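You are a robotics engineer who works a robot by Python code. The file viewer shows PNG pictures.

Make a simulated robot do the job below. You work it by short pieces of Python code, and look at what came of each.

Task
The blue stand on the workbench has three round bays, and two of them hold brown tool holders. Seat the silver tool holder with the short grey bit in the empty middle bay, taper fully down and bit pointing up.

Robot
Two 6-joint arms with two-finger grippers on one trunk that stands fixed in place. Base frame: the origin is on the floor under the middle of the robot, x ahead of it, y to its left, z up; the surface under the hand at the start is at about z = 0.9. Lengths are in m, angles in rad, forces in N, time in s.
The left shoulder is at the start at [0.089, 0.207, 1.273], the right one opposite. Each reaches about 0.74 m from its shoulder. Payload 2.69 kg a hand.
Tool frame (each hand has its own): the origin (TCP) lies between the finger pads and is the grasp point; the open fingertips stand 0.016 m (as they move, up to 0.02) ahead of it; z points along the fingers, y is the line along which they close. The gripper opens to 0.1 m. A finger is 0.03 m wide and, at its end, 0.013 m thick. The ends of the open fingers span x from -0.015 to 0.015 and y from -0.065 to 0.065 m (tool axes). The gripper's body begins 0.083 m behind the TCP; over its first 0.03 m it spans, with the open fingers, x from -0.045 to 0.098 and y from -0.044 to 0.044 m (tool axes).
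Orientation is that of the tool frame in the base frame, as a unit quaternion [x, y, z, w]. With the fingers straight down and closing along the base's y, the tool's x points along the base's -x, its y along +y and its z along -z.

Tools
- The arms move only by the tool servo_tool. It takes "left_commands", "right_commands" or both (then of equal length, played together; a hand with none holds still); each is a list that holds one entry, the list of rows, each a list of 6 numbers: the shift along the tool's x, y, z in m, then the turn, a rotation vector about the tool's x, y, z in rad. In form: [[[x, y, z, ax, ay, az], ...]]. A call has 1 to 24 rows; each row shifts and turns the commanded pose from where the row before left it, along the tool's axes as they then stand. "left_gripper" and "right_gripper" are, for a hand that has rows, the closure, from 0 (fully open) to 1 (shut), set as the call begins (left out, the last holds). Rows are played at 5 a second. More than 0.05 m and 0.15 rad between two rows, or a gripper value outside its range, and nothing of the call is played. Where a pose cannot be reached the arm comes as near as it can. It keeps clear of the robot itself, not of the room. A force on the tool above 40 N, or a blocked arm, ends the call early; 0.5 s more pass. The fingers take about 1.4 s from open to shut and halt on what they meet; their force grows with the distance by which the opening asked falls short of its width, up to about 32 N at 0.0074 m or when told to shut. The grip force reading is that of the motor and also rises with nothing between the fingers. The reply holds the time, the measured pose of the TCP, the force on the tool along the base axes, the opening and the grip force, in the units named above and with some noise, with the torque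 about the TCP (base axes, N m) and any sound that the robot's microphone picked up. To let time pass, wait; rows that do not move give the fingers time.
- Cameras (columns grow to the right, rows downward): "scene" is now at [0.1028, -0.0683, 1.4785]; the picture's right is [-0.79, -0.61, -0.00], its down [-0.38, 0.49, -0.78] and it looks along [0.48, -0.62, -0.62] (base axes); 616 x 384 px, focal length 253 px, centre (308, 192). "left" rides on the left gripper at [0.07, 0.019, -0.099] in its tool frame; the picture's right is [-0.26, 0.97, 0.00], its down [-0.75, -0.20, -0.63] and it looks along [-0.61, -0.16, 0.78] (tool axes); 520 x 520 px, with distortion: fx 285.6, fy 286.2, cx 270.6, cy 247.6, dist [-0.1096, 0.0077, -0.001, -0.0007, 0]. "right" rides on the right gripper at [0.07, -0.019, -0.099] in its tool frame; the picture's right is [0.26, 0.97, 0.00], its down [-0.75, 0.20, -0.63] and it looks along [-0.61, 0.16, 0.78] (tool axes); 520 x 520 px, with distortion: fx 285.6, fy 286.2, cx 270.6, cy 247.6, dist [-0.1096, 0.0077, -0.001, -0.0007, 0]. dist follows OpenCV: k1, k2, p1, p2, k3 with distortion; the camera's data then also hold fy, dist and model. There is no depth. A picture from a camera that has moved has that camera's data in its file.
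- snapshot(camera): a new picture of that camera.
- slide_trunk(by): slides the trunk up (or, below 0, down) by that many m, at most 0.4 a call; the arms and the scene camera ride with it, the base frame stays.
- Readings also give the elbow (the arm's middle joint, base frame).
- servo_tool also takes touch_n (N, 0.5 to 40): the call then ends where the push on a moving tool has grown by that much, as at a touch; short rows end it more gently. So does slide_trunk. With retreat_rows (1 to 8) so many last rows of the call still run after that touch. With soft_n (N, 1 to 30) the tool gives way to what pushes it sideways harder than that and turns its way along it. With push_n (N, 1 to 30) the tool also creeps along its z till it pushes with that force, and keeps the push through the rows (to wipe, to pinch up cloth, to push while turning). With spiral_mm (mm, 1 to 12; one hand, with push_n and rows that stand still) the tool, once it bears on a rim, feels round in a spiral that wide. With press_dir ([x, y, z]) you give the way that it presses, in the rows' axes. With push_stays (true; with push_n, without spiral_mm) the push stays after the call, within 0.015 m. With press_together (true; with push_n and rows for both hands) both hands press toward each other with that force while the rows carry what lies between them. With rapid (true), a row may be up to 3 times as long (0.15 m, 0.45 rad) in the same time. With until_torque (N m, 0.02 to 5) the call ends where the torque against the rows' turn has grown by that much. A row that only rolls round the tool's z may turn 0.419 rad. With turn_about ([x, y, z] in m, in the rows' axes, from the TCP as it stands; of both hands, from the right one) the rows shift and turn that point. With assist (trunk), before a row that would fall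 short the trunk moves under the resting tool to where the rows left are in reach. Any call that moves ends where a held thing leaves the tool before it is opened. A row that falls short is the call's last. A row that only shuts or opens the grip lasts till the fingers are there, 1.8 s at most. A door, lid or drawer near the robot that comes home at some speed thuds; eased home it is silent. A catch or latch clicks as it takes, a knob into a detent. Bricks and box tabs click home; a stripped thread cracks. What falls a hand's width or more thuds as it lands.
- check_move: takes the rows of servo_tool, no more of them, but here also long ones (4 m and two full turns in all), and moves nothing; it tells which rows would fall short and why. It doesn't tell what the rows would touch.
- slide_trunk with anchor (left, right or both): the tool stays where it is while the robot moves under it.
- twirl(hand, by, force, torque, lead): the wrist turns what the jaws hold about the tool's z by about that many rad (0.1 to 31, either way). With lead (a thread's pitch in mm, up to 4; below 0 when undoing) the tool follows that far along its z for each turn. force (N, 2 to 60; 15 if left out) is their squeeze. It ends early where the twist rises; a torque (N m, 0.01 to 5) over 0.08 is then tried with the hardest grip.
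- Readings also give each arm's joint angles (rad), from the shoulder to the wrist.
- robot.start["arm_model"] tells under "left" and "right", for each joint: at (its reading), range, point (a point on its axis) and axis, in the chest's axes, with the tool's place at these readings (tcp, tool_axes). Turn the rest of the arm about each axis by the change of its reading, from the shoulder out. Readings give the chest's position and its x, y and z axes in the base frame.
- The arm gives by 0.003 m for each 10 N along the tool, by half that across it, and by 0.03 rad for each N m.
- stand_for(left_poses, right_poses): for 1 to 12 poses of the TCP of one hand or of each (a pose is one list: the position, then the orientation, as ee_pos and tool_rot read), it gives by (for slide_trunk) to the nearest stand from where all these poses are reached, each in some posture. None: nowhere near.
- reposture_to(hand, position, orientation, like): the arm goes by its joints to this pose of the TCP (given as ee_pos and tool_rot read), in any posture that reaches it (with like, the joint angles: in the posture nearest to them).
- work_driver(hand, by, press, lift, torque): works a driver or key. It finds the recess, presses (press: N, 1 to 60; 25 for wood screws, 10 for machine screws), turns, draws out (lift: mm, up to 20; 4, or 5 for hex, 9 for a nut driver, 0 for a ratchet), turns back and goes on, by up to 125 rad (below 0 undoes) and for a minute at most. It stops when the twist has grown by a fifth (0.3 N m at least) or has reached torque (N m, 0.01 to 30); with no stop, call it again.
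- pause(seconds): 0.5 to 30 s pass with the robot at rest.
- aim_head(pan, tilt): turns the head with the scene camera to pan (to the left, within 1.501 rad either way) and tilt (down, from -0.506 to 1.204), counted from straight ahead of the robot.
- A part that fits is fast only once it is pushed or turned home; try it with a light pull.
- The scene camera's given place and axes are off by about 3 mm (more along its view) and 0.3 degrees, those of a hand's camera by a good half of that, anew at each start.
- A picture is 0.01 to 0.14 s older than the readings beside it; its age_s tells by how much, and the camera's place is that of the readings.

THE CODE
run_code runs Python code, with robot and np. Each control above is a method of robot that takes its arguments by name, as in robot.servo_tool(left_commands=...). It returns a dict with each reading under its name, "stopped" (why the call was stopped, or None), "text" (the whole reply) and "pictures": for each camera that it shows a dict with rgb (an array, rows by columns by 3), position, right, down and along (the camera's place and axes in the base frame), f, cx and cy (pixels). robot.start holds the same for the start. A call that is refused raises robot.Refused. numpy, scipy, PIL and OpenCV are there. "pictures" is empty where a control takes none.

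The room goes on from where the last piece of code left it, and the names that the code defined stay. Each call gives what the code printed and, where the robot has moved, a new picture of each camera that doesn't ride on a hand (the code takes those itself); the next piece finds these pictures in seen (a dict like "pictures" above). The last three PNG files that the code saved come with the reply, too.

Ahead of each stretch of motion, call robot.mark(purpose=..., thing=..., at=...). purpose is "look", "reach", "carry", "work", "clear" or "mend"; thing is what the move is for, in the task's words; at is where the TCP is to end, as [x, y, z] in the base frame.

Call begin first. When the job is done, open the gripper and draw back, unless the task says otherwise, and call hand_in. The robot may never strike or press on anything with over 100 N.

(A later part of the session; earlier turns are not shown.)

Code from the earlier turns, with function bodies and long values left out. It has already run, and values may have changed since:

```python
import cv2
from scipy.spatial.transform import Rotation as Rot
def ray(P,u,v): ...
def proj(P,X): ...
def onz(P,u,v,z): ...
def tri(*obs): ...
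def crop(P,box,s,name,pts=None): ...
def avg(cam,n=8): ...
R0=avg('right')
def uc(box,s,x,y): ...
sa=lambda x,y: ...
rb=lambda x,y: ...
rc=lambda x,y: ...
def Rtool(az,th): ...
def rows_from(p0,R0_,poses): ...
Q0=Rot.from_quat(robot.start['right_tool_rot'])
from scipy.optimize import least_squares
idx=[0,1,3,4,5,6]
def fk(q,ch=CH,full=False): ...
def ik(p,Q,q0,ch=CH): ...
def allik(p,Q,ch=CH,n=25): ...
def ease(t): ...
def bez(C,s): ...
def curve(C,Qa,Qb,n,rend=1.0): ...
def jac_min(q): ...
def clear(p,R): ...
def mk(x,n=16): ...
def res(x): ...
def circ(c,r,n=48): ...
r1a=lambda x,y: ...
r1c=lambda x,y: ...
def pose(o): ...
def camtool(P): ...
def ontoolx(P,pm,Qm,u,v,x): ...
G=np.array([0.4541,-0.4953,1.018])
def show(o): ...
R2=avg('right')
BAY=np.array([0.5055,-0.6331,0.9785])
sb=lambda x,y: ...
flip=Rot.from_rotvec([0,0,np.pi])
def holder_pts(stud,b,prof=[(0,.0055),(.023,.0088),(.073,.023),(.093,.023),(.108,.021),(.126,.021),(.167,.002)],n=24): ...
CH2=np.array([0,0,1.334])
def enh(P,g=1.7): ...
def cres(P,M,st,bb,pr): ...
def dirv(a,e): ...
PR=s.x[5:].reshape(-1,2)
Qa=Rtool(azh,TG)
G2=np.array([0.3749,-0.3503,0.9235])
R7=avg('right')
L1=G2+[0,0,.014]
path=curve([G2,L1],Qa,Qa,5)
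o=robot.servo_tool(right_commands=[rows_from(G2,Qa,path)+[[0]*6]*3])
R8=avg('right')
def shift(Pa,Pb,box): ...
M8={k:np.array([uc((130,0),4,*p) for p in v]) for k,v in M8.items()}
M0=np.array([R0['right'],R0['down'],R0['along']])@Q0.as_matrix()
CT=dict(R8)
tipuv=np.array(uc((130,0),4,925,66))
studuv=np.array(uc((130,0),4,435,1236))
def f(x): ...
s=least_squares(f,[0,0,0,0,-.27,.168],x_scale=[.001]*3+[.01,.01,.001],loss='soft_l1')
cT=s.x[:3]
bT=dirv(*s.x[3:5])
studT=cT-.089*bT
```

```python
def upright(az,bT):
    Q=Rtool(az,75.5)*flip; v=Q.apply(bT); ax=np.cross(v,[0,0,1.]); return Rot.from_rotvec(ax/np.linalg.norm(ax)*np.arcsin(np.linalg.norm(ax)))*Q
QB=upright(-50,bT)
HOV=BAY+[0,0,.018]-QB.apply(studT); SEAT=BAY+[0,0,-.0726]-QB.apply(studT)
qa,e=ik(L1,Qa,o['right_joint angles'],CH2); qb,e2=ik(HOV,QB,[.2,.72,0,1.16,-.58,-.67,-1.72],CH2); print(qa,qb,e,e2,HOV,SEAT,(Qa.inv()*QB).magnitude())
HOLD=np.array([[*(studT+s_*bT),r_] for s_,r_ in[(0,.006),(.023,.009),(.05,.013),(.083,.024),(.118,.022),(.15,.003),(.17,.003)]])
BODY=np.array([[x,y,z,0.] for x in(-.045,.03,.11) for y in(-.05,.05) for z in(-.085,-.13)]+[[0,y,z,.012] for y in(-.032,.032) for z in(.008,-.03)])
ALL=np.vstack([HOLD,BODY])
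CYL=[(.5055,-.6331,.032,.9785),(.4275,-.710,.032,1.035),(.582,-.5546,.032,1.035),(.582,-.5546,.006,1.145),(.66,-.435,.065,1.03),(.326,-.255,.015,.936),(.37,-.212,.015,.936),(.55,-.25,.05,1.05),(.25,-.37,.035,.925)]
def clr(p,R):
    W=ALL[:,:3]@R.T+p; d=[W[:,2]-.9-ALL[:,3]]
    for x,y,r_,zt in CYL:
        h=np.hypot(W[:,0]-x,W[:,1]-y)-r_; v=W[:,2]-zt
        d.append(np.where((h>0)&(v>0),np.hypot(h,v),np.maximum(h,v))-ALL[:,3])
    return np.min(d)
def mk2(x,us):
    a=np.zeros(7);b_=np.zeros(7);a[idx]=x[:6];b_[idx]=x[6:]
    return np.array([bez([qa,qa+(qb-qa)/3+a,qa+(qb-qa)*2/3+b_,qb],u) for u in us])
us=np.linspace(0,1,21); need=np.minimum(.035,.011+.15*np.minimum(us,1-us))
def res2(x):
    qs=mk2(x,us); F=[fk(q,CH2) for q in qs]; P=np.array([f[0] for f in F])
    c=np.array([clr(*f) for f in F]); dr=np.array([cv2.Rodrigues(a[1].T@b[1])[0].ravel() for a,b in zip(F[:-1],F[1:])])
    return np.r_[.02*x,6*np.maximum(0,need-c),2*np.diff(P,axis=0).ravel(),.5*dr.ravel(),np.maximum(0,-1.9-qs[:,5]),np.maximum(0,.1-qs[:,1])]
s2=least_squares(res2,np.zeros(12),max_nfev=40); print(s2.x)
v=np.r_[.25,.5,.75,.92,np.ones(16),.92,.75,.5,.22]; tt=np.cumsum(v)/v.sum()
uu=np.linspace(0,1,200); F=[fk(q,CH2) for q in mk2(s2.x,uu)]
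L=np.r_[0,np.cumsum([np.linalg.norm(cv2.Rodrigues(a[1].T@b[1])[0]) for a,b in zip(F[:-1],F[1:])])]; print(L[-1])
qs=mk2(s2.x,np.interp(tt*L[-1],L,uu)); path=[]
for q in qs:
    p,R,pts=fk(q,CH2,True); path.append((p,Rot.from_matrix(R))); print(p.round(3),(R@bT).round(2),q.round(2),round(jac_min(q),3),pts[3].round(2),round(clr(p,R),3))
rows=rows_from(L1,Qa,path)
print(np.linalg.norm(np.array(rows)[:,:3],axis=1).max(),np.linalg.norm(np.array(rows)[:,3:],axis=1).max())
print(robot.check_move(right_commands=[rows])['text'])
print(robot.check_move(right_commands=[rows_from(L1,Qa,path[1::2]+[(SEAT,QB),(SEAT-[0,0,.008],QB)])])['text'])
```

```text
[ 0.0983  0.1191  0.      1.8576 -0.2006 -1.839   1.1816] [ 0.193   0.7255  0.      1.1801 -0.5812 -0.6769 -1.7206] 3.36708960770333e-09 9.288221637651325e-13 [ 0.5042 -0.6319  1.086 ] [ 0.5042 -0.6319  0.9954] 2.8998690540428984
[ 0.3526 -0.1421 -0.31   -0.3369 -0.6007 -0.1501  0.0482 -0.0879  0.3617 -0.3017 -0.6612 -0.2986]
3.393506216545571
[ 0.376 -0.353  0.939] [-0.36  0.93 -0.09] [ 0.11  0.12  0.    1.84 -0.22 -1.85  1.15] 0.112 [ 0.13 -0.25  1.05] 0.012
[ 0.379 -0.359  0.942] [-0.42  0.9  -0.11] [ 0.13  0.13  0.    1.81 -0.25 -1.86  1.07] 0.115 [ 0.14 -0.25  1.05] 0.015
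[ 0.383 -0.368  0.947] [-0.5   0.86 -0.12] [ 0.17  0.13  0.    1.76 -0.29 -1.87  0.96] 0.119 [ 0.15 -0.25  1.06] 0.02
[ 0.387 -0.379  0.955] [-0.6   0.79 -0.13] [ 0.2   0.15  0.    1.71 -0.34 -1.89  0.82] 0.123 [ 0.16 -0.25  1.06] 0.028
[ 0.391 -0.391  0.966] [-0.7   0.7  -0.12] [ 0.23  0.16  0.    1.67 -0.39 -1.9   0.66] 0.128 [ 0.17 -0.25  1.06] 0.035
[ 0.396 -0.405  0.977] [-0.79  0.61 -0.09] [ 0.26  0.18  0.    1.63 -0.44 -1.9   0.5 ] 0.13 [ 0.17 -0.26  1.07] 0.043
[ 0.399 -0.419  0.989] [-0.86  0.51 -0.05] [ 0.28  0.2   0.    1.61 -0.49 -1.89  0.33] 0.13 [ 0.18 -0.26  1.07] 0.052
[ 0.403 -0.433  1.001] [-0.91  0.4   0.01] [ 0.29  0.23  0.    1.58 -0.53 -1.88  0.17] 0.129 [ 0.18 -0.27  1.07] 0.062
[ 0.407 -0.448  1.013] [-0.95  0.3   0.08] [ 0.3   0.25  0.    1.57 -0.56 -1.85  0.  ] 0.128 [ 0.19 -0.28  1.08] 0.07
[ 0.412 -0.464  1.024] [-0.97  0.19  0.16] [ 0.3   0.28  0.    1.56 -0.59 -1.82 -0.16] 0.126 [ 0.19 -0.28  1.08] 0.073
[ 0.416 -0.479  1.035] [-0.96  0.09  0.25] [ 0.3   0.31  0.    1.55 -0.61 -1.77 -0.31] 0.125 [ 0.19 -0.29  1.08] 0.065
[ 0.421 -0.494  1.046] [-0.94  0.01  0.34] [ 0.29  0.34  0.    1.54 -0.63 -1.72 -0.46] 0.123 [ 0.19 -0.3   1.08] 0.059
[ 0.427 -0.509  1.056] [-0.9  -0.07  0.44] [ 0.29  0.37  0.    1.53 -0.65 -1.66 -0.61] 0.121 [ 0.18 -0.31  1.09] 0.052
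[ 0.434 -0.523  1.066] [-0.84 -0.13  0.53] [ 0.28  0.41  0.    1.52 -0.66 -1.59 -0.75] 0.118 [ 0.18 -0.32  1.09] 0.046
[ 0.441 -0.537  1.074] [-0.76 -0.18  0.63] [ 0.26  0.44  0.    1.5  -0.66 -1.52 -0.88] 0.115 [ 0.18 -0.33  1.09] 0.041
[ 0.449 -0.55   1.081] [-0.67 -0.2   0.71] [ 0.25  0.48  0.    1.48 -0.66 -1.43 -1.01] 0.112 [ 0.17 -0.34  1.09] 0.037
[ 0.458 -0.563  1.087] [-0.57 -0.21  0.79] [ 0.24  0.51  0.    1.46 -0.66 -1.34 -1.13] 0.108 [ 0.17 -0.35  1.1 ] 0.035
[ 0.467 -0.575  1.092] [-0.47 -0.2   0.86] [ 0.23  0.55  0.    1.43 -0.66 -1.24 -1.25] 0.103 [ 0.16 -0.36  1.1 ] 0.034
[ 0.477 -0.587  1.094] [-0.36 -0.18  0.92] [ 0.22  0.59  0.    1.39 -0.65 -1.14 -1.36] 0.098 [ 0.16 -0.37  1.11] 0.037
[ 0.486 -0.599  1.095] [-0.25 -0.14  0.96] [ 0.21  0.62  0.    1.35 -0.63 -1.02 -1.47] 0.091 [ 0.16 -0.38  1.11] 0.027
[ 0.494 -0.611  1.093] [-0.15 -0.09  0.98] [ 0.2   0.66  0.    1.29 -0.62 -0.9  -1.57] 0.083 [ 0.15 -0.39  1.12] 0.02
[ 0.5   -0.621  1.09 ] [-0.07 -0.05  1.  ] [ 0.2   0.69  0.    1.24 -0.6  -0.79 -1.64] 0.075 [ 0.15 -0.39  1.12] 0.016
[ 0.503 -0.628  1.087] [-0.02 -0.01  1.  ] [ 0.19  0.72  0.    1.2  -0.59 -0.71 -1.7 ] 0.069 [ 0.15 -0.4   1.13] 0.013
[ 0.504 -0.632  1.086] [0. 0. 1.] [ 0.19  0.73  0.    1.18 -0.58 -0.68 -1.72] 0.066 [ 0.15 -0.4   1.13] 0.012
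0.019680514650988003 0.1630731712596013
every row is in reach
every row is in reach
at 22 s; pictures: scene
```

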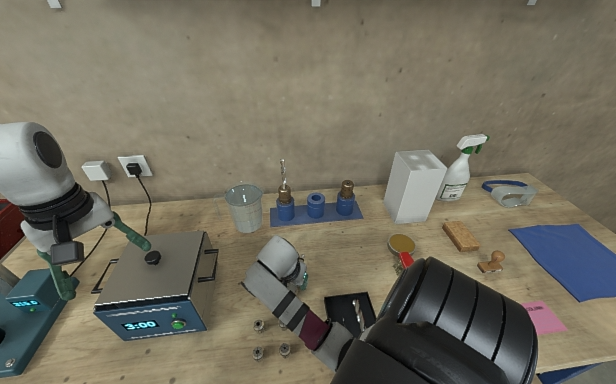

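```python
dd=(HOV-L1)*[1,1,0]; dd/=np.linalg.norm(dd)
MID=HOV-0.045*dd+[0,0,.004]
qb,e2=ik(MID,QB,[.2,.72,0,1.16,-.58,-.67,-1.72],CH2)
need=np.minimum(.05,np.minimum(.011+.17*us,.02+.15*(1-us)))
def res2(x):
    qs=mk2(x,us); F=[fk(q,CH2) for q in qs]; P=np.array([f[0] for f in F])
    c=np.array([clr(*f) for f in F]); dr=np.array([cv2.Rodrigues(a[1].T@b[1])[0].ravel() for a,b in zip(F[:-1],F[1:])])
    return np.r_[.02*x,6*np.maximum(0,need-c),2.5*np.diff(P,axis=0).ravel(),.9*dr.ravel(),np.maximum(0,-1.92-qs[:,5]),np.maximum(0,.1-qs[:,1])]
s2=least_squares(res2,s2.x,max_nfev=60); print(s2.x)
v=np.r_[.28,.55,.8,.95,np.ones(16),.95,.8,.55,.25]; tt=np.cumsum(v)/v.sum()
F=[fk(q,CH2) for q in mk2(s2.x,uu)]
L=np.r_[0,np.cumsum([np.linalg.norm(cv2.Rodrigues(a[1].T@b[1])[0]) for a,b in zip(F[:-1],F[1:])])]; print(L[-1])
qs=mk2(s2.x,np.interp(tt*L[-1],L,uu)); path=[]
for q in qs:
    p,R,pts=fk(q,CH2,True); path.append((p,Rot.from_matrix(R))); print(p.round(3),(R@bT).round(2),q.round(2),round(jac_min(q),3),pts[3].round(2),round(clr(p,R),3))
rows=rows_from(L1,Qa,path)
print(np.linalg.norm(np.array(rows)[:,:3],axis=1).max(),np.linalg.norm(np.array(rows)[:,3:],axis=1).max())
print(robot.check_move(right_commands=[rows])['text'])
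```

```text
[ 0.4561 -0.1034 -0.3957 -0.2924 -0.6663 -0.1598  0.1074 -0.3194 -0.1177 -0.7603 -0.2937 -0.0566]
3.388187011862072
[ 0.377 -0.353  0.939] [-0.36  0.93 -0.09] [ 0.11  0.12  0.    1.84 -0.22 -1.85  1.14] 0.112 [ 0.13 -0.25  1.05] 0.013
[ 0.38  -0.359  0.943] [-0.43  0.9  -0.1 ] [ 0.14  0.13  0.    1.8  -0.24 -1.87  1.06] 0.115 [ 0.14 -0.25  1.06] 0.017
[ 0.384 -0.367  0.95 ] [-0.51  0.85 -0.12] [ 0.18  0.13  0.    1.75 -0.29 -1.89  0.94] 0.119 [ 0.15 -0.25  1.06] 0.023
[ 0.389 -0.377  0.959] [-0.61  0.78 -0.12] [ 0.22  0.14  0.    1.7  -0.35 -1.91  0.8 ] 0.125 [ 0.16 -0.25  1.06] 0.031
[ 0.394 -0.388  0.969] [-0.7   0.7  -0.11] [ 0.26  0.15  0.    1.65 -0.41 -1.92  0.64] 0.13 [ 0.17 -0.25  1.07] 0.038
[ 0.398 -0.399  0.98 ] [-0.78  0.62 -0.08] [ 0.29  0.16  0.    1.6  -0.47 -1.92  0.49] 0.132 [ 0.18 -0.25  1.07] 0.045
[ 0.402 -0.411  0.99 ] [-0.85  0.52 -0.03] [ 0.31  0.17  0.    1.56 -0.54 -1.91  0.33] 0.13 [ 0.19 -0.25  1.07] 0.053
[ 0.406 -0.422  1.   ] [-0.91  0.42  0.02] [ 0.32  0.18  0.    1.53 -0.6  -1.88  0.18] 0.127 [ 0.19 -0.26  1.07] 0.052
[ 0.41  -0.434  1.009] [-0.94  0.33  0.09] [ 0.33  0.19  0.    1.5  -0.65 -1.85  0.03] 0.125 [ 0.19 -0.26  1.08] 0.054
[ 0.414 -0.446  1.018] [-0.96  0.23  0.17] [ 0.32  0.21  0.    1.48 -0.7  -1.8  -0.12] 0.123 [ 0.19 -0.26  1.08] 0.058
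[ 0.419 -0.458  1.025] [-0.96  0.14  0.25] [ 0.32  0.22  0.    1.46 -0.75 -1.75 -0.26] 0.121 [ 0.19 -0.27  1.08] 0.066
[ 0.423 -0.47   1.033] [-0.94  0.06  0.34] [ 0.31  0.24  0.    1.45 -0.79 -1.69 -0.4 ] 0.119 [ 0.19 -0.27  1.08] 0.071
[ 0.428 -0.481  1.039] [-0.9  -0.02  0.44] [ 0.29  0.26  0.    1.44 -0.82 -1.63 -0.54] 0.117 [ 0.18 -0.28  1.08] 0.066
[ 0.433 -0.493  1.045] [-0.84 -0.08  0.53] [ 0.27  0.28  0.    1.44 -0.84 -1.56 -0.67] 0.115 [ 0.18 -0.29  1.08] 0.062
[ 0.439 -0.504  1.05 ] [-0.77 -0.12  0.62] [ 0.26  0.31  0.    1.43 -0.85 -1.49 -0.8 ] 0.113 [ 0.17 -0.29  1.08] 0.058
[ 0.444 -0.515  1.055] [-0.69 -0.16  0.71] [ 0.23  0.34  0.    1.43 -0.85 -1.41 -0.93] 0.11 [ 0.17 -0.3   1.08] 0.054
[ 0.45  -0.526  1.059] [-0.59 -0.18  0.79] [ 0.21  0.37  0.    1.43 -0.85 -1.33 -1.06] 0.106 [ 0.16 -0.31  1.08] 0.052
[ 0.456 -0.537  1.063] [-0.48 -0.18  0.86] [ 0.19  0.41  0.    1.43 -0.83 -1.25 -1.18] 0.103 [ 0.15 -0.32  1.08] 0.05
[ 0.463 -0.548  1.067] [-0.37 -0.16  0.91] [ 0.17  0.46  0.    1.43 -0.8  -1.17 -1.31] 0.099 [ 0.15 -0.34  1.08] 0.05
[ 0.469 -0.559  1.072] [-0.26 -0.14  0.96] [ 0.15  0.51  0.    1.44 -0.76 -1.08 -1.44] 0.094 [ 0.14 -0.35  1.09] 0.048
[ 0.475 -0.571  1.077] [-0.16 -0.1   0.98] [ 0.13  0.56  0.    1.44 -0.7  -0.99 -1.56] 0.09 [ 0.13 -0.36  1.1 ] 0.035
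[ 0.48  -0.58   1.083] [-0.08 -0.05  1.  ] [ 0.11  0.61  0.    1.43 -0.65 -0.92 -1.67] 0.086 [ 0.13 -0.38  1.1 ] 0.025
[ 0.484 -0.588  1.087] [-0.02 -0.02  1.  ] [ 0.1   0.65  0.    1.43 -0.6  -0.87 -1.75] 0.083 [ 0.13 -0.39  1.11] 0.02
[ 0.485 -0.591  1.09 ] [-0. -0.  1.] [ 0.1   0.67  0.    1.43 -0.57 -0.84 -1.79] 0.082 [ 0.12 -0.39  1.11] 0.02
0.015936336877874907 0.16035077722417077
every row is in reach
at 22 s; pictures: scene
```

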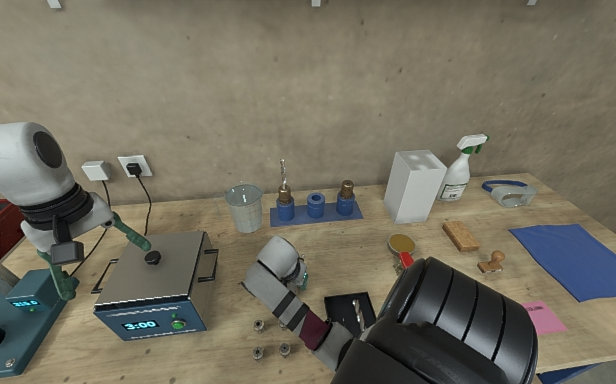

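```python
QM=upright(-65,bT)
qb,e2=ik(MID,QM,[.2,.72,0,1.16,-.58,-.67,-1.72],CH2)
s2=least_squares(res2,s2.x,max_nfev=60)
v=np.r_[.33,.66,.9,np.ones(18),.9,.62,.28]; tt=np.cumsum(v)/v.sum()
F=[fk(q,CH2) for q in mk2(s2.x,uu)]
L=np.r_[0,np.cumsum([np.linalg.norm(cv2.Rodrigues(a[1].T@b[1])[0]) for a,b in zip(F[:-1],F[1:])])]; print(L[-1])
qs=mk2(s2.x,np.interp(tt*L[-1],L,uu)); path=[]; cl=[]
for q in qs:
    p,R,pts=fk(q,CH2,True); path.append((p,Rot.from_matrix(R))); cl.append(clr(p,R)); print(p.round(3),(R@bT).round(2),q.round(2),round(cl[-1],3))
rows=rows_from(L1,Qa,path); mr=np.linalg.norm(np.array(rows)[:,3:],axis=1).max()
c=robot.check_move(right_commands=[rows])['text']; print(mr,c)
if c.startswith('every') and mr<.15 and min(cl[2:])>.018:
    robot.mark(purpose='carry',thing='silver tool holder',at=SEAT.tolist())
    o=robot.servo_tool(right_commands=[rows]); cmd=path[-1]; show(o)
    R9=avg('right'); S4=avg('scene'); pm,Qm=pose(o)
    print('collet',shift(R8,R9,(272,130,336,176)),'tip',shift(R8,R9,(345,12,370,45)))
    crop(R9,(0,0,520,520),2,'a.png',np.vstack([proj(R9,np.vstack([circ(BAY,.0165),circ(BAY,.032)])),proj(CT,holder_pts(studT,bT,[PR[5],PR[6],(0,.0055),(.17,.001)]))]))
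```

```text
3.217202096803217
[ 0.378 -0.354  0.94 ] [-0.37  0.93 -0.09] [ 0.12  0.13  0.    1.84 -0.21 -1.85  1.14] 0.013
[ 0.383 -0.361  0.944] [-0.44  0.89 -0.1 ] [ 0.15  0.14  0.    1.79 -0.23 -1.87  1.05] 0.018
[ 0.389 -0.372  0.952] [-0.53  0.84 -0.11] [ 0.2   0.16  0.    1.74 -0.26 -1.9   0.93] 0.025
[ 0.396 -0.383  0.961] [-0.62  0.77 -0.11] [ 0.24  0.17  0.    1.68 -0.31 -1.91  0.79] 0.032
[ 0.401 -0.395  0.97 ] [-0.71  0.7  -0.09] [ 0.28  0.19  0.    1.62 -0.35 -1.93  0.64] 0.039
[ 0.406 -0.406  0.98 ] [-0.78  0.62 -0.06] [ 0.32  0.2   0.    1.57 -0.4  -1.93  0.5 ] 0.046
[ 0.41  -0.417  0.99 ] [-0.85  0.53 -0.01] [ 0.34  0.22  0.    1.53 -0.45 -1.93  0.35] 0.053
[ 0.414 -0.428  0.999] [-0.89  0.45  0.05] [ 0.36  0.23  0.    1.48 -0.5  -1.91  0.21] 0.053
[ 0.418 -0.439  1.008] [-0.93  0.36  0.12] [ 0.38  0.24  0.    1.45 -0.55 -1.89  0.06] 0.053
[ 0.421 -0.45   1.016] [-0.94  0.28  0.2 ] [ 0.39  0.25  0.    1.42 -0.6  -1.87 -0.08] 0.055
[ 0.424 -0.46   1.024] [-0.94  0.2   0.28] [ 0.39  0.26  0.    1.39 -0.65 -1.83 -0.22] 0.06
[ 0.428 -0.471  1.03 ] [-0.92  0.12  0.37] [ 0.39  0.27  0.    1.37 -0.69 -1.79 -0.36] 0.064
[ 0.431 -0.481  1.037] [-0.89  0.05  0.46] [ 0.39  0.29  0.    1.35 -0.72 -1.75 -0.49] 0.06
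[ 0.435 -0.492  1.043] [-0.83 -0.    0.55] [ 0.38  0.3   0.    1.33 -0.76 -1.7  -0.62] 0.057
[ 0.44  -0.502  1.048] [-0.77 -0.05  0.64] [ 0.37  0.32  0.    1.32 -0.78 -1.64 -0.75] 0.054
[ 0.444 -0.512  1.053] [-0.69 -0.09  0.72] [ 0.36  0.34  0.    1.31 -0.8  -1.59 -0.88] 0.052
[ 0.449 -0.523  1.058] [-0.6  -0.11  0.79] [ 0.35  0.36  0.    1.3  -0.82 -1.52 -1.  ] 0.05
[ 0.455 -0.534  1.062] [-0.5  -0.12  0.86] [ 0.33  0.38  0.    1.3  -0.82 -1.46 -1.13] 0.05
[ 0.46  -0.545  1.067] [-0.4  -0.12  0.91] [ 0.32  0.41  0.    1.29 -0.82 -1.39 -1.25] 0.05
[ 0.466 -0.557  1.072] [-0.29 -0.11  0.95] [ 0.3   0.45  0.    1.29 -0.81 -1.32 -1.38] 0.048
[ 0.473 -0.568  1.077] [-0.18 -0.08  0.98] [ 0.28  0.49  0.    1.29 -0.79 -1.24 -1.5 ] 0.035
[ 0.479 -0.58   1.083] [-0.09 -0.04  1.  ] [ 0.27  0.53  0.    1.3  -0.76 -1.16 -1.61] 0.025
[ 0.483 -0.587  1.088] [-0.03 -0.02  1.  ] [ 0.26  0.56  0.    1.3  -0.73 -1.11 -1.69] 0.02
[ 0.485 -0.591  1.09 ] [0. 0. 1.] [ 0.25  0.57  0.    1.3  -0.72 -1.08 -1.73] 0.019
0.1483273074738212 every row is in reach
None {'clock': 28.0, 'right_ee_pos': [0.4862, -0.592, 1.0904], 'right_tool_rot': [0.667, -0.423, 0.516, 0.333], 'right_force': [0.3, -0.7, -4.9], 'right_ft_torque': [-0.03, 0.0, -0.01], 'right_finger_gap': 0.0421, 'right_gripper_force': 30.5, 'right_joint angles': [0.243, 0.576, 0.0, 1.319, -0.714, -1.094, -1.733], 'right_elbow': [0.1675, -0.3663, 1.1038], "right joints allow a turn about the tool's z of": [4.712, -1.222]} ["right joints allow a turn about the tool's z of: [4.712, -1.222]"]
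collet (array([-0.25,  0.25]), 0.95) tip (array([-0.125,  0.375]), 0.94)
at 28 s; pictures: scene, a.png
```

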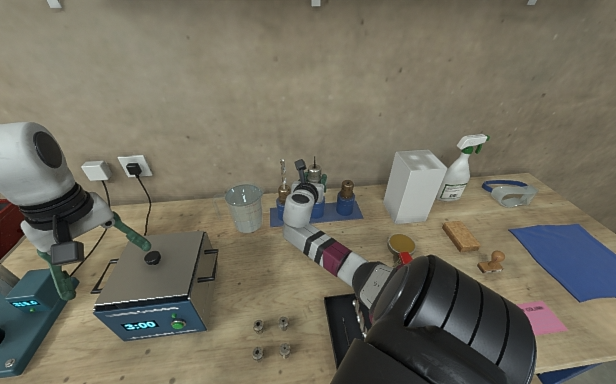

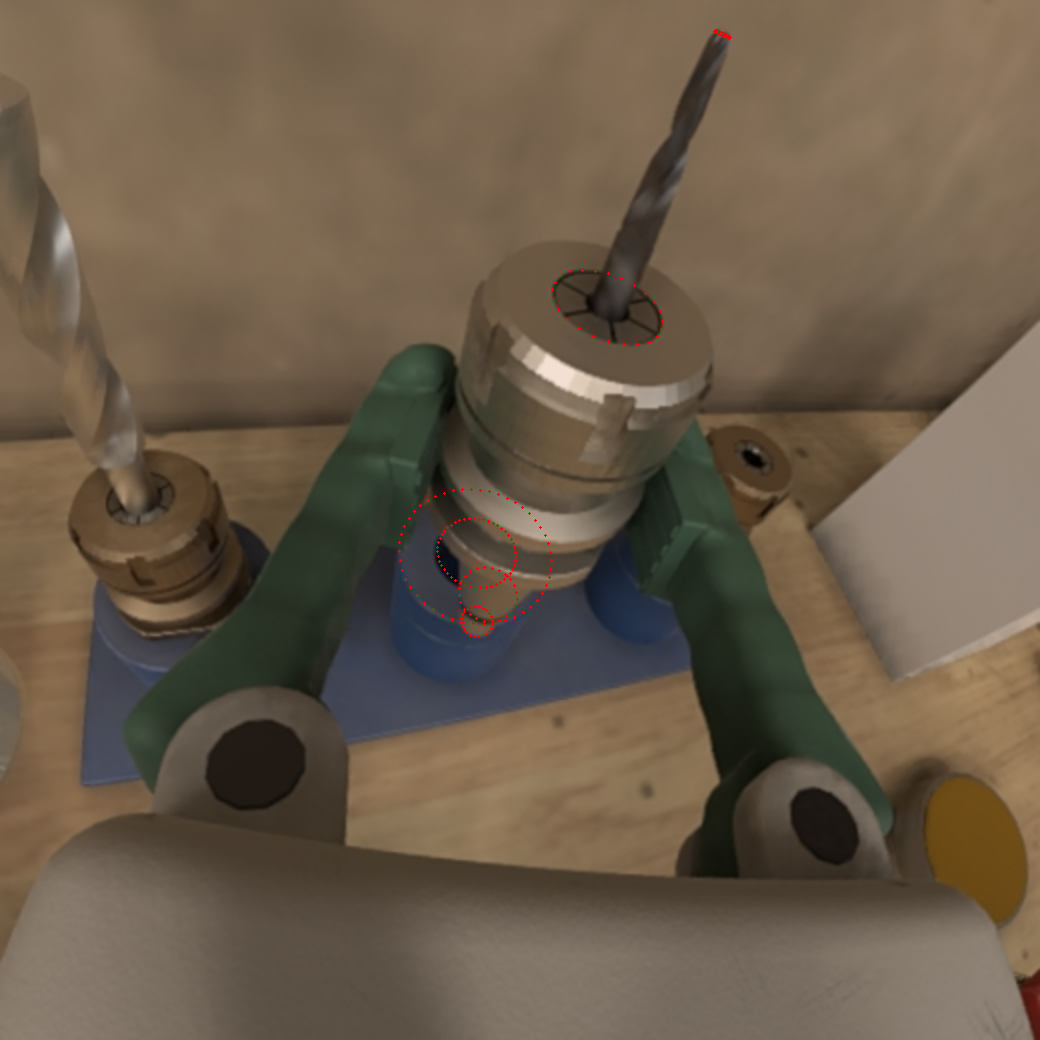

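```python
crop(enh(R9),(180,240,300,350),9,'a.png',proj(R9,np.vstack([circ(BAY,.0165),circ(BAY,.032),circ([BAY[0],BAY[1],.904],.032)])))
Lh=onz(R9,*uc((0,0),2,140,497),1.0355); Rh=onz(R9,*uc((0,0),2,754,458),1.0355); print(Lh,Rh,(Lh+Rh)/2,np.linalg.norm(Lh-Rh))
pc,Qc=camtool(R9); print(pc,pm,cmd[0],(cmd[1].inv()*Qm).as_rotvec(),(cmd[1].inv()*Qc).as_rotvec(),Qc.apply(bT))
crop(S4,(265,140,375,235),10,'b.png')
for az in(-65,-60,-55):
    Q=upright(az,bT); print(az,ik(BAY+[0,0,-.078]-Q.apply(studT),Q,qb,CH2))
```

```text
[ 0.5823 -0.5547  1.0355] [ 0.4283 -0.7063  1.0355] [ 0.5053 -0.6305  1.0355] 0.2160877684160886
[ 0.4858 -0.5934  1.092 ] [ 0.4862 -0.592   1.0904] [ 0.4855 -0.591   1.09  ] [-0.0018  0.0039  0.0003] [-0.0018  0.0037 -0.0022] [0.0008 0.0045 1.    ]
-65 (array([ 0.4539,  0.5553,  0.    ,  0.4523, -1.214 , -0.6699, -1.0547]), np.float64(2.1830657325141635e-06))
-60 (array([ 0.3856,  0.5798,  0.    ,  0.5421, -1.2207, -0.5927, -1.0647]), np.float64(3.3344892319700715e-09))
-55 (array([ 0.3308,  0.61  ,  0.    ,  0.5969, -1.2604, -0.5046, -1.0314]), np.float64(1.0092872680752436e-08))
at 28 s; pictures: a.png, b.png
```

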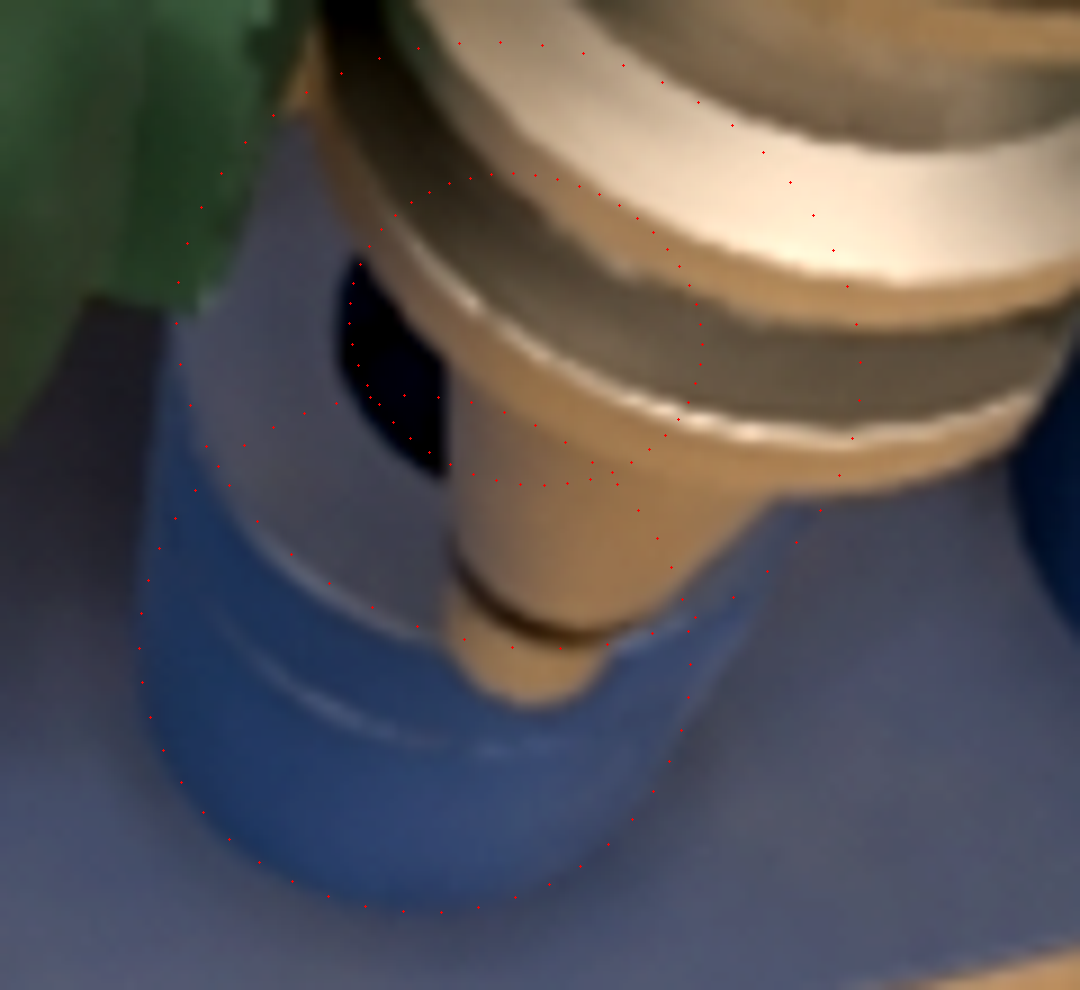

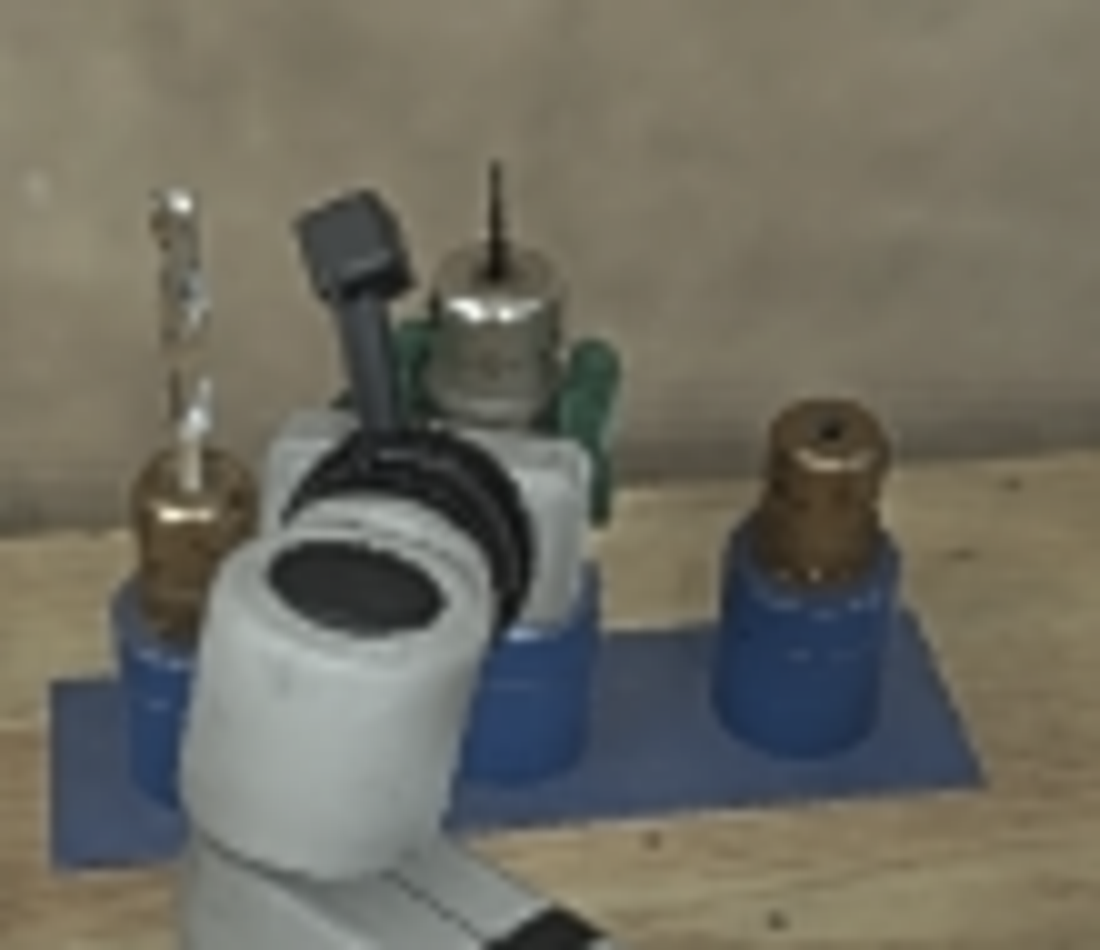

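```python
BAY2=BAY+[0.0002,0.0007,0]
pcw=R9['position']-Qc.apply(CT['position'])
QB=upright(-56,bT)
tcp_for=lambda depth: BAY2+[0,0,-depth]-QB.apply(studT)
IN1=tcp_for(.022)
path=curve([pcw,tcp_for(-.026),tcp_for(-.022),tcp_for(-.01),IN1],Qc,QB,12,rend=.75)
for p,Q in path: print((p+Q.apply(studT)-BAY2).round(4))
rows=rows_from(pcw,Qc,path)
c=robot.check_move(right_commands=[rows_from(pcw,Qc,path+[(tcp_for(.08),QB)])])['text']; print(c)
if c.startswith('every'):
    o=robot.servo_tool(right_commands=[rows]); cmd=path[-1]; show(o)
    R10=avg('right'); pm,Qm=pose(o); pc,Qc=camtool(R10); pcw=R10['position']-Qc.apply(CT['position'])
    print(pcw+Qc.apply(studT)-BAY2,Qc.apply(bT))
    print('collet',shift(R9,R10,(272,130,336,176)),'tip',shift(R9,R10,(345,12,370,45)))
    crop(enh(R10),(160,220,320,370),7,'a.png',proj(R10,np.vstack([circ(BAY2,.0168),circ(BAY2,.032),circ([BAY2[0],BAY2[1],.904],.032)])))
```

```text
[-0.0182  0.0353  0.0245]
[-0.0164  0.0318  0.0246]
[-0.0135  0.0261  0.0247]
[-0.0097  0.0186  0.0246]
[-0.0053  0.0101  0.0234]
[-0.0014  0.0024  0.018 ]
[-0.0002  0.0003  0.008 ]
[-0.      0.     -0.0018]
[-0.      0.     -0.0102]
[-0.      0.     -0.0166]
[-0.      0.     -0.0206]
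[ 0.     0.    -0.022]
every row is in reach
None {'clock': 30.6, 'right_ee_pos': [0.5036, -0.6266, 1.043], 'right_tool_rot': [0.699, -0.37, 0.539, 0.288], 'right_force': [0.8, 0.0, -5.3], 'right_ft_torque': [-0.02, 0.0, 0.0], 'right_finger_gap': 0.0421, 'right_gripper_force': 30.7, 'right_joint angles': [0.248, 0.63, 0.0, 1.002, -0.808, -0.695, -1.525], 'right_elbow': [0.1679, -0.3751, 1.1154], "right joints allow a turn about the tool's z of": [4.538, -1.396]} ["right joints allow a turn about the tool's z of: [4.538, -1.396]"]
[ 0.0003  0.0043 -0.0225] [-0.0003 -0.0025  1.    ]
collet (array([-0.125, -0.125]), 0.98) tip (array([-0.125,  0.25 ]), 0.99)
at 31 s; pictures: scene, a.png
```

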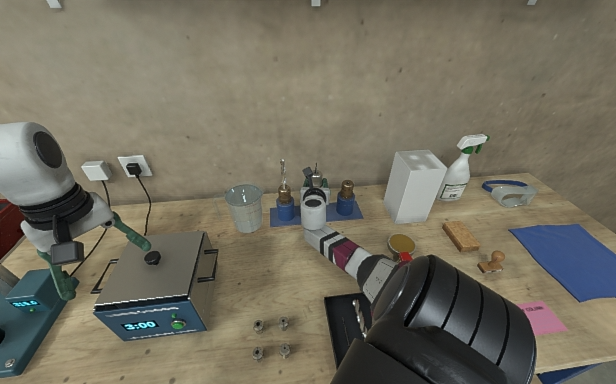

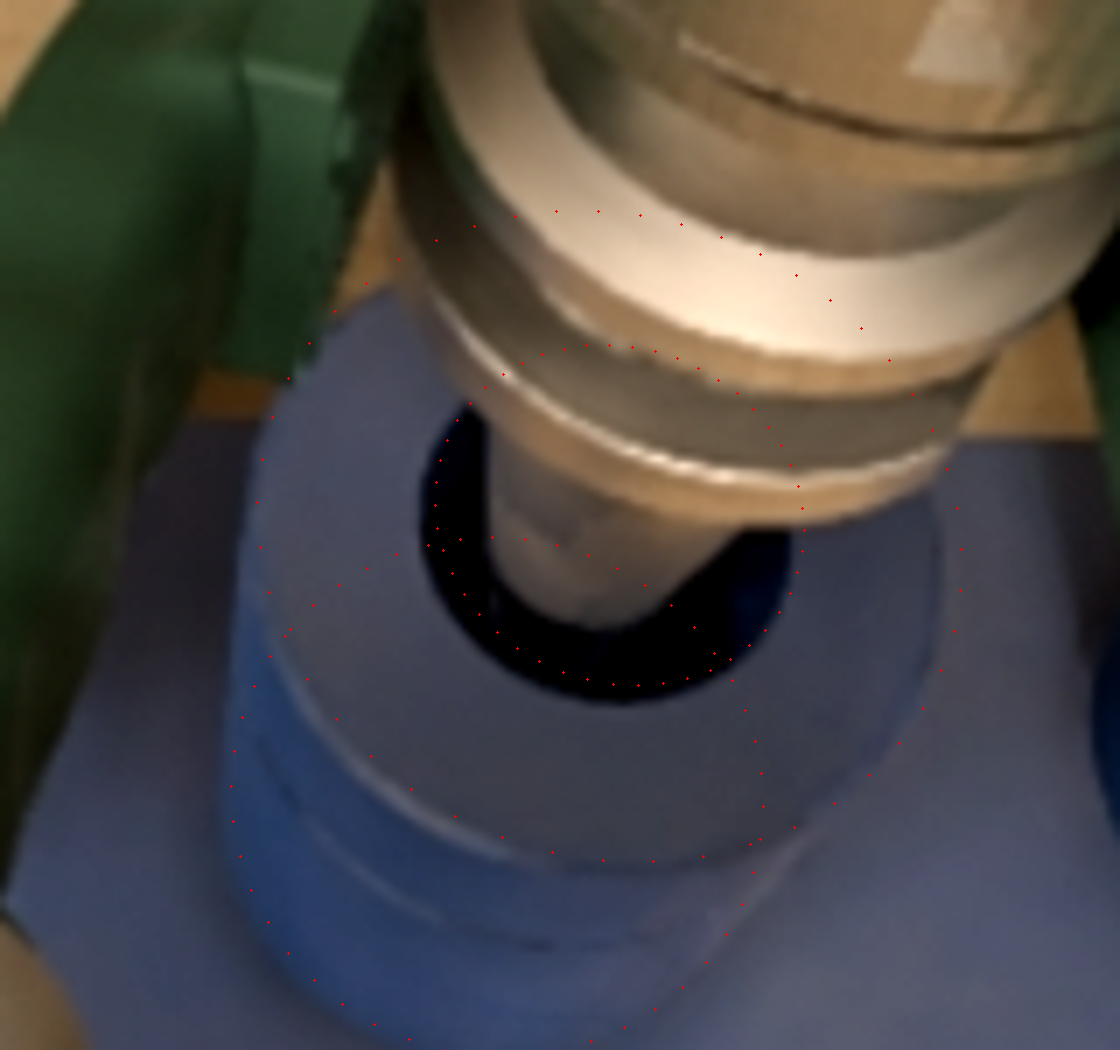

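```python
hole=np.array([uc((160,220),7,*p) for p in [(462,403),(432,450),(420,510),(428,570),(460,632),(520,682),(610,705),(690,691),(750,650),(782,595),(791,540)]])
outer=np.array([uc((160,220),7,*p) for p in [(385,292),(265,432),(930,495),(942,570),(935,660),(893,748),(815,825),(720,863),(640,872)]])
upT=Qm.inv().apply([0,0,1.])
def circres(c,nrm,r,pts):
    cc=proj(CT,holder_pts(c,nrm,[(0,r)],240)); t=np.roll(cc,-1,0)-np.roll(cc,1,0); t/=np.linalg.norm(t,axis=1)[:,None]; out=[]
    for p in pts:
        i=np.argmin(np.linalg.norm(cc-p,axis=1)); d=p-cc[i]; out.append(d[0]*t[i,1]-d[1]*t[i,0])
    return np.array(out)
for dep in (.021,.023,.025):
    g=lambda x: np.r_[circres(studT+Qm.inv().apply([x[0],x[1],dep]),upT,x[2],hole),circres(studT+Qm.inv().apply([x[0],x[1],dep]),upT,x[3],outer)]
    s=least_squares(g,[0,0,.017,.032],x_scale=.001); print(dep,s.x,np.abs(s.fun).mean())
print(pm+Qm.apply(studT)-BAY)
```

```text
0.021 [-0.0003 -0.0027  0.017   0.0316] 0.34277649986876113
0.023 [-0.0007 -0.0017  0.0168  0.0312] 0.3427764993561142
0.025 [-0.0011 -0.0007  0.0166  0.0308] 0.3427764996346488
[-0.0006  0.0056 -0.025 ]
at 31 s; pictures: none, as the robot has not moved
```

```python
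steps=[.002,.004]+[.005]*7+[.003,.002,.0015]+[.001]*7
zc=np.cumsum(steps); P0=cmd[0]
path=[(P0+np.array([-.0007,-.0017,0])*min(1,z/.016)-[0,0,z],QB) for z in zc]
robot.mark(purpose='carry',thing='silver tool holder',at=(pm+[-.0007,-.0017,-.049]).tolist())
o=robot.servo_tool(right_commands=[rows_from(P0,QB,path)],touch_n=7); show(o)
R11=avg('right'); S5=avg('scene'); pm,Qm=pose(o); pc,Qc=camtool(R11); pcw=R11['position']-Qc.apply(CT['position'])
print(pcw+Qc.apply(studT)-BAY2,pm+Qm.apply(studT)-BAY2,Qc.apply(bT))
print('collet',shift(R10,R11,(272,130,336,176)),'tip',shift(R10,R11,(345,12,370,45)))
crop(enh(R11),(150,170,380,370),5,'a.png'); crop(R11,(0,0,520,520),2,'b.png')
```

```text
stopped in row 19 (right hand): the force on the tool changed by as much as was asked; the commanded pose now lies on the row's line, as far along as the tool got {'clock': 34.9, 'right_ee_pos': [0.5021, -0.6303, 0.9942], 'right_tool_rot': [0.699, -0.37, 0.541, 0.287], 'right_force': [2.0, -0.7, -1.1], 'right_ft_torque': [-0.01, -0.11, 0.03], 'right_finger_gap': 0.0421, 'right_gripper_force': 30.5, 'right_joint angles': [0.304, 0.6, 0.0, 0.688, -1.154, -0.552, -1.141], 'right_elbow': [0.1849, -0.3651, 1.1182], "right joints allow a turn about the tool's z of": [4.189, -1.745]} ["right joints allow a turn about the tool's z of: [4.189, -1.745]", "stopped in row 19 (right hand): the force on the tool changed by as much as was asked; the commanded pose now lies on the row's line, as far along as the tool got"]
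[-0.0021 -0.0001 -0.0729] [-0.002   0.0012 -0.0738] [-0.0023 -0.0018  1.    ]
collet (array([0., 0.]), 0.99) tip (array([ 0.125, -0.125]), 1.0)
at 35 s; pictures: scene, a.png, b.png
```

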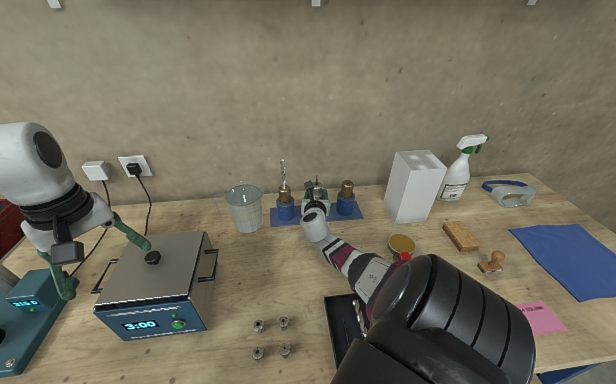

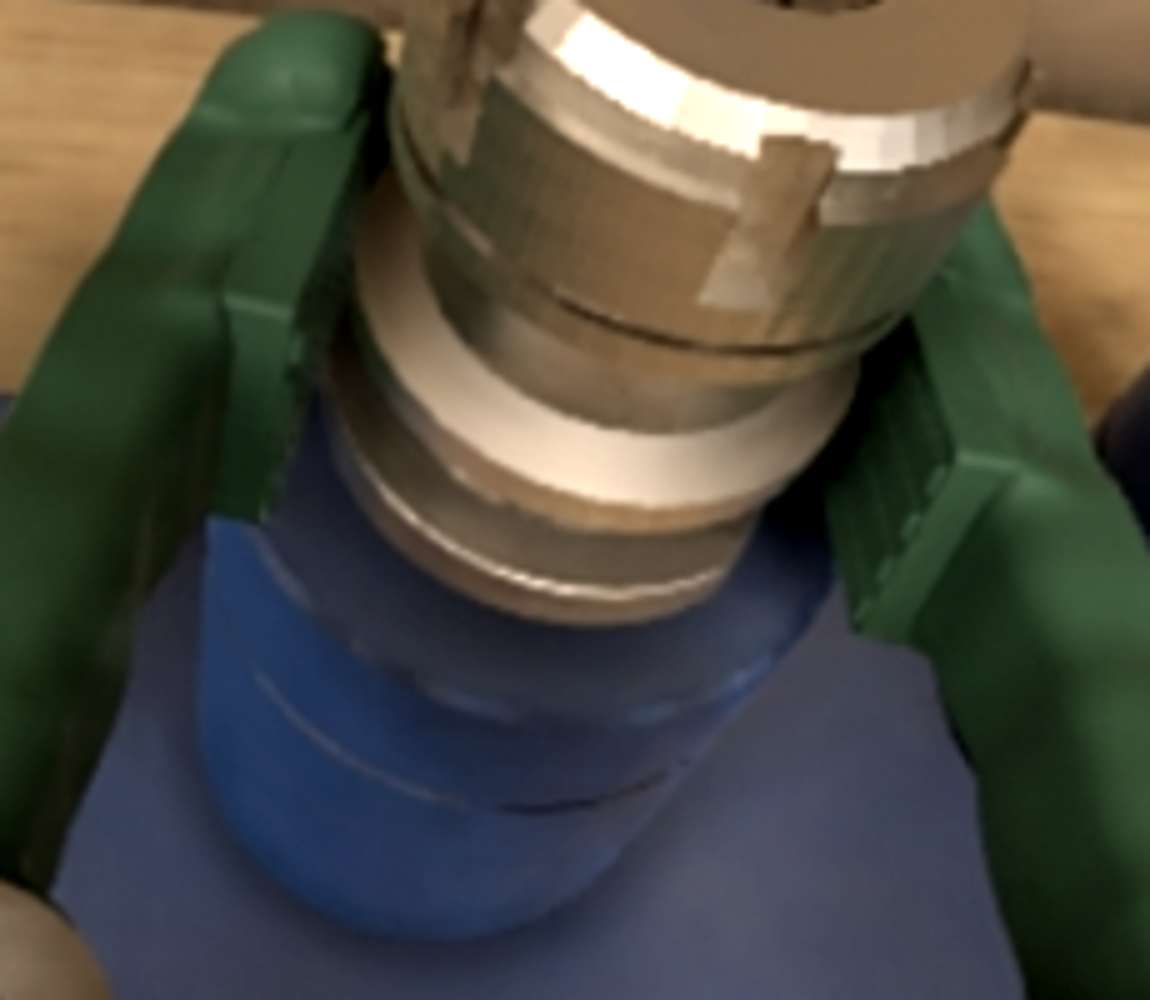

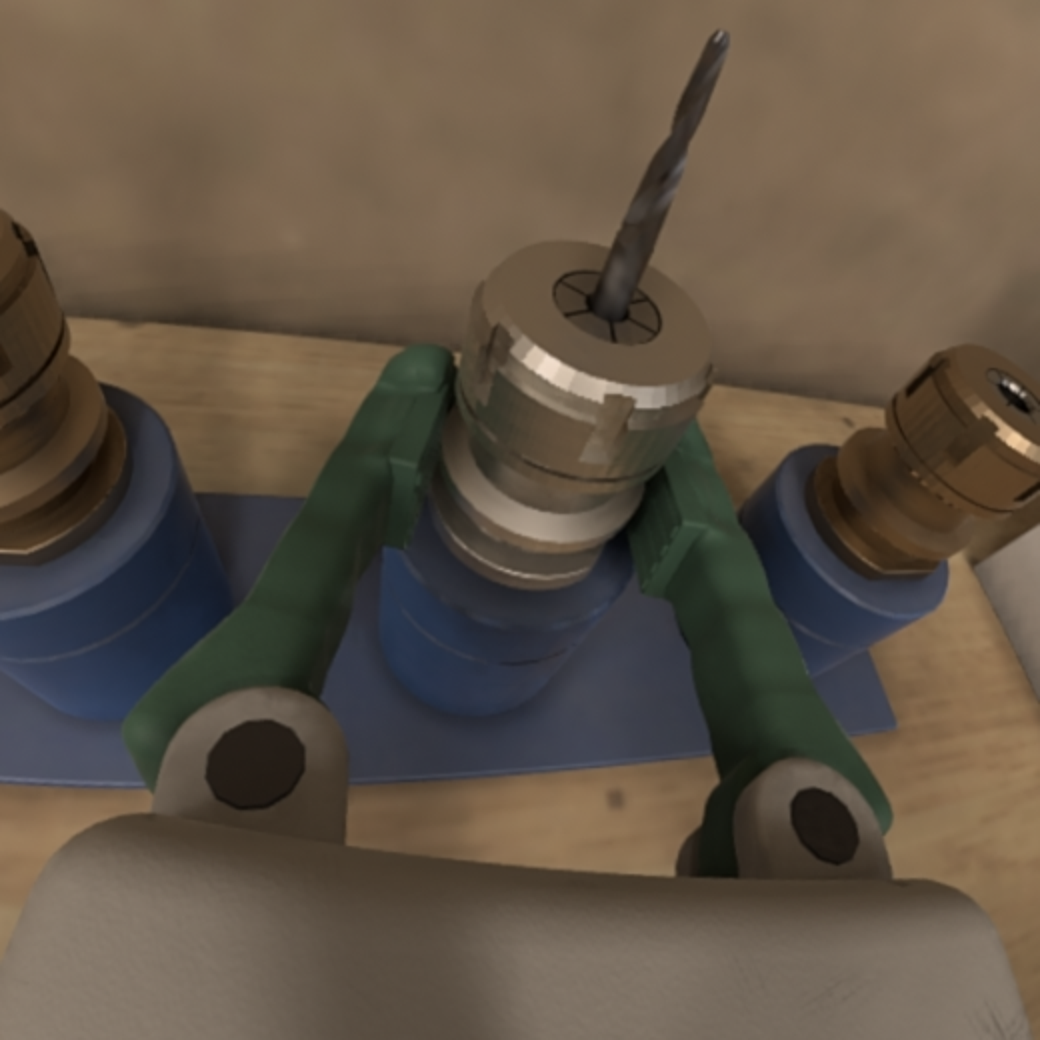

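```python
zB=QB.apply([0,0,1])
OUT=pm-0.10*zB+[0,0,.04]
path=curve([pm,pm-0.06*zB,OUT],QB,QB,10)
rows=rows_from(pm,QB,path)
c=robot.check_move(right_commands=[rows])['text']; print(c)
robot.mark(purpose='clear',thing='silver tool holder',at=OUT.tolist())
o=robot.servo_tool(right_commands=[[[0]*6]],right_gripper=0.25); show(o)
if o['right_finger_gap']>.065 and c.startswith('every'):
    o=robot.servo_tool(right_commands=[rows],right_gripper=0.1); show(o)
R12=avg('right'); S6=avg('scene')
mod=np.vstack([holder_pts(np.array([x,y,BAY[2]-.0726]),np.array([0,0,1.]),[PR[0],PR[4],PR[6]],36) for x,y in [BAY2[:2],(.5823,-.5546),(.4277,-.7100)]])
crop(R12,(0,0,520,520),2,'a.png',proj(R12,mod)); crop(S6,(255,145,375,245),9,'b.png')
```

```text
every row is in reach
None {'clock': 37.3, 'right_ee_pos': [0.5017, -0.6298, 0.9946], 'right_tool_rot': [0.7, -0.37, 0.539, 0.287], 'right_force': [-0.3, 0.4, -0.3], 'right_mean force': [0.29, -0.26, -0.89], 'right_ft_torque': [0.0, -0.02, -0.04], 'right_finger_gap': 0.0749, 'right_gripper_force': 0.0, 'right_joint angles': [0.304, 0.6, 0.0, 0.689, -1.145, -0.552, -1.152], 'right_elbow': [0.1849, -0.3651, 1.1182], "right joints allow a turn about the tool's z of": [4.189, -1.745]} ["right joints allow a turn about the tool's z of: [4.189, -1.745]"]
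None {'clock': 39.5, 'right_ee_pos': [0.4474, -0.5497, 1.0596], 'right_tool_rot': [0.7, -0.37, 0.539, 0.287], 'right_force': [0.4, 0.6, 0.8], 'right_ft_torque': [0.0, 0.0, 0.02], 'right_finger_gap': 0.0903, 'right_gripper_force': 0.1, 'right_joint angles': [0.01, 0.513, 0.0, 1.55, -0.754, -0.988, -1.738], 'right_elbow': [0.1021, -0.3508, 1.0805], "right joints allow a turn about the tool's z of": [4.712, -1.222]} ["right joints allow a turn about the tool's z of: [4.712, -1.222]"]
at 39 s; pictures: scene, a.png, b.png
```

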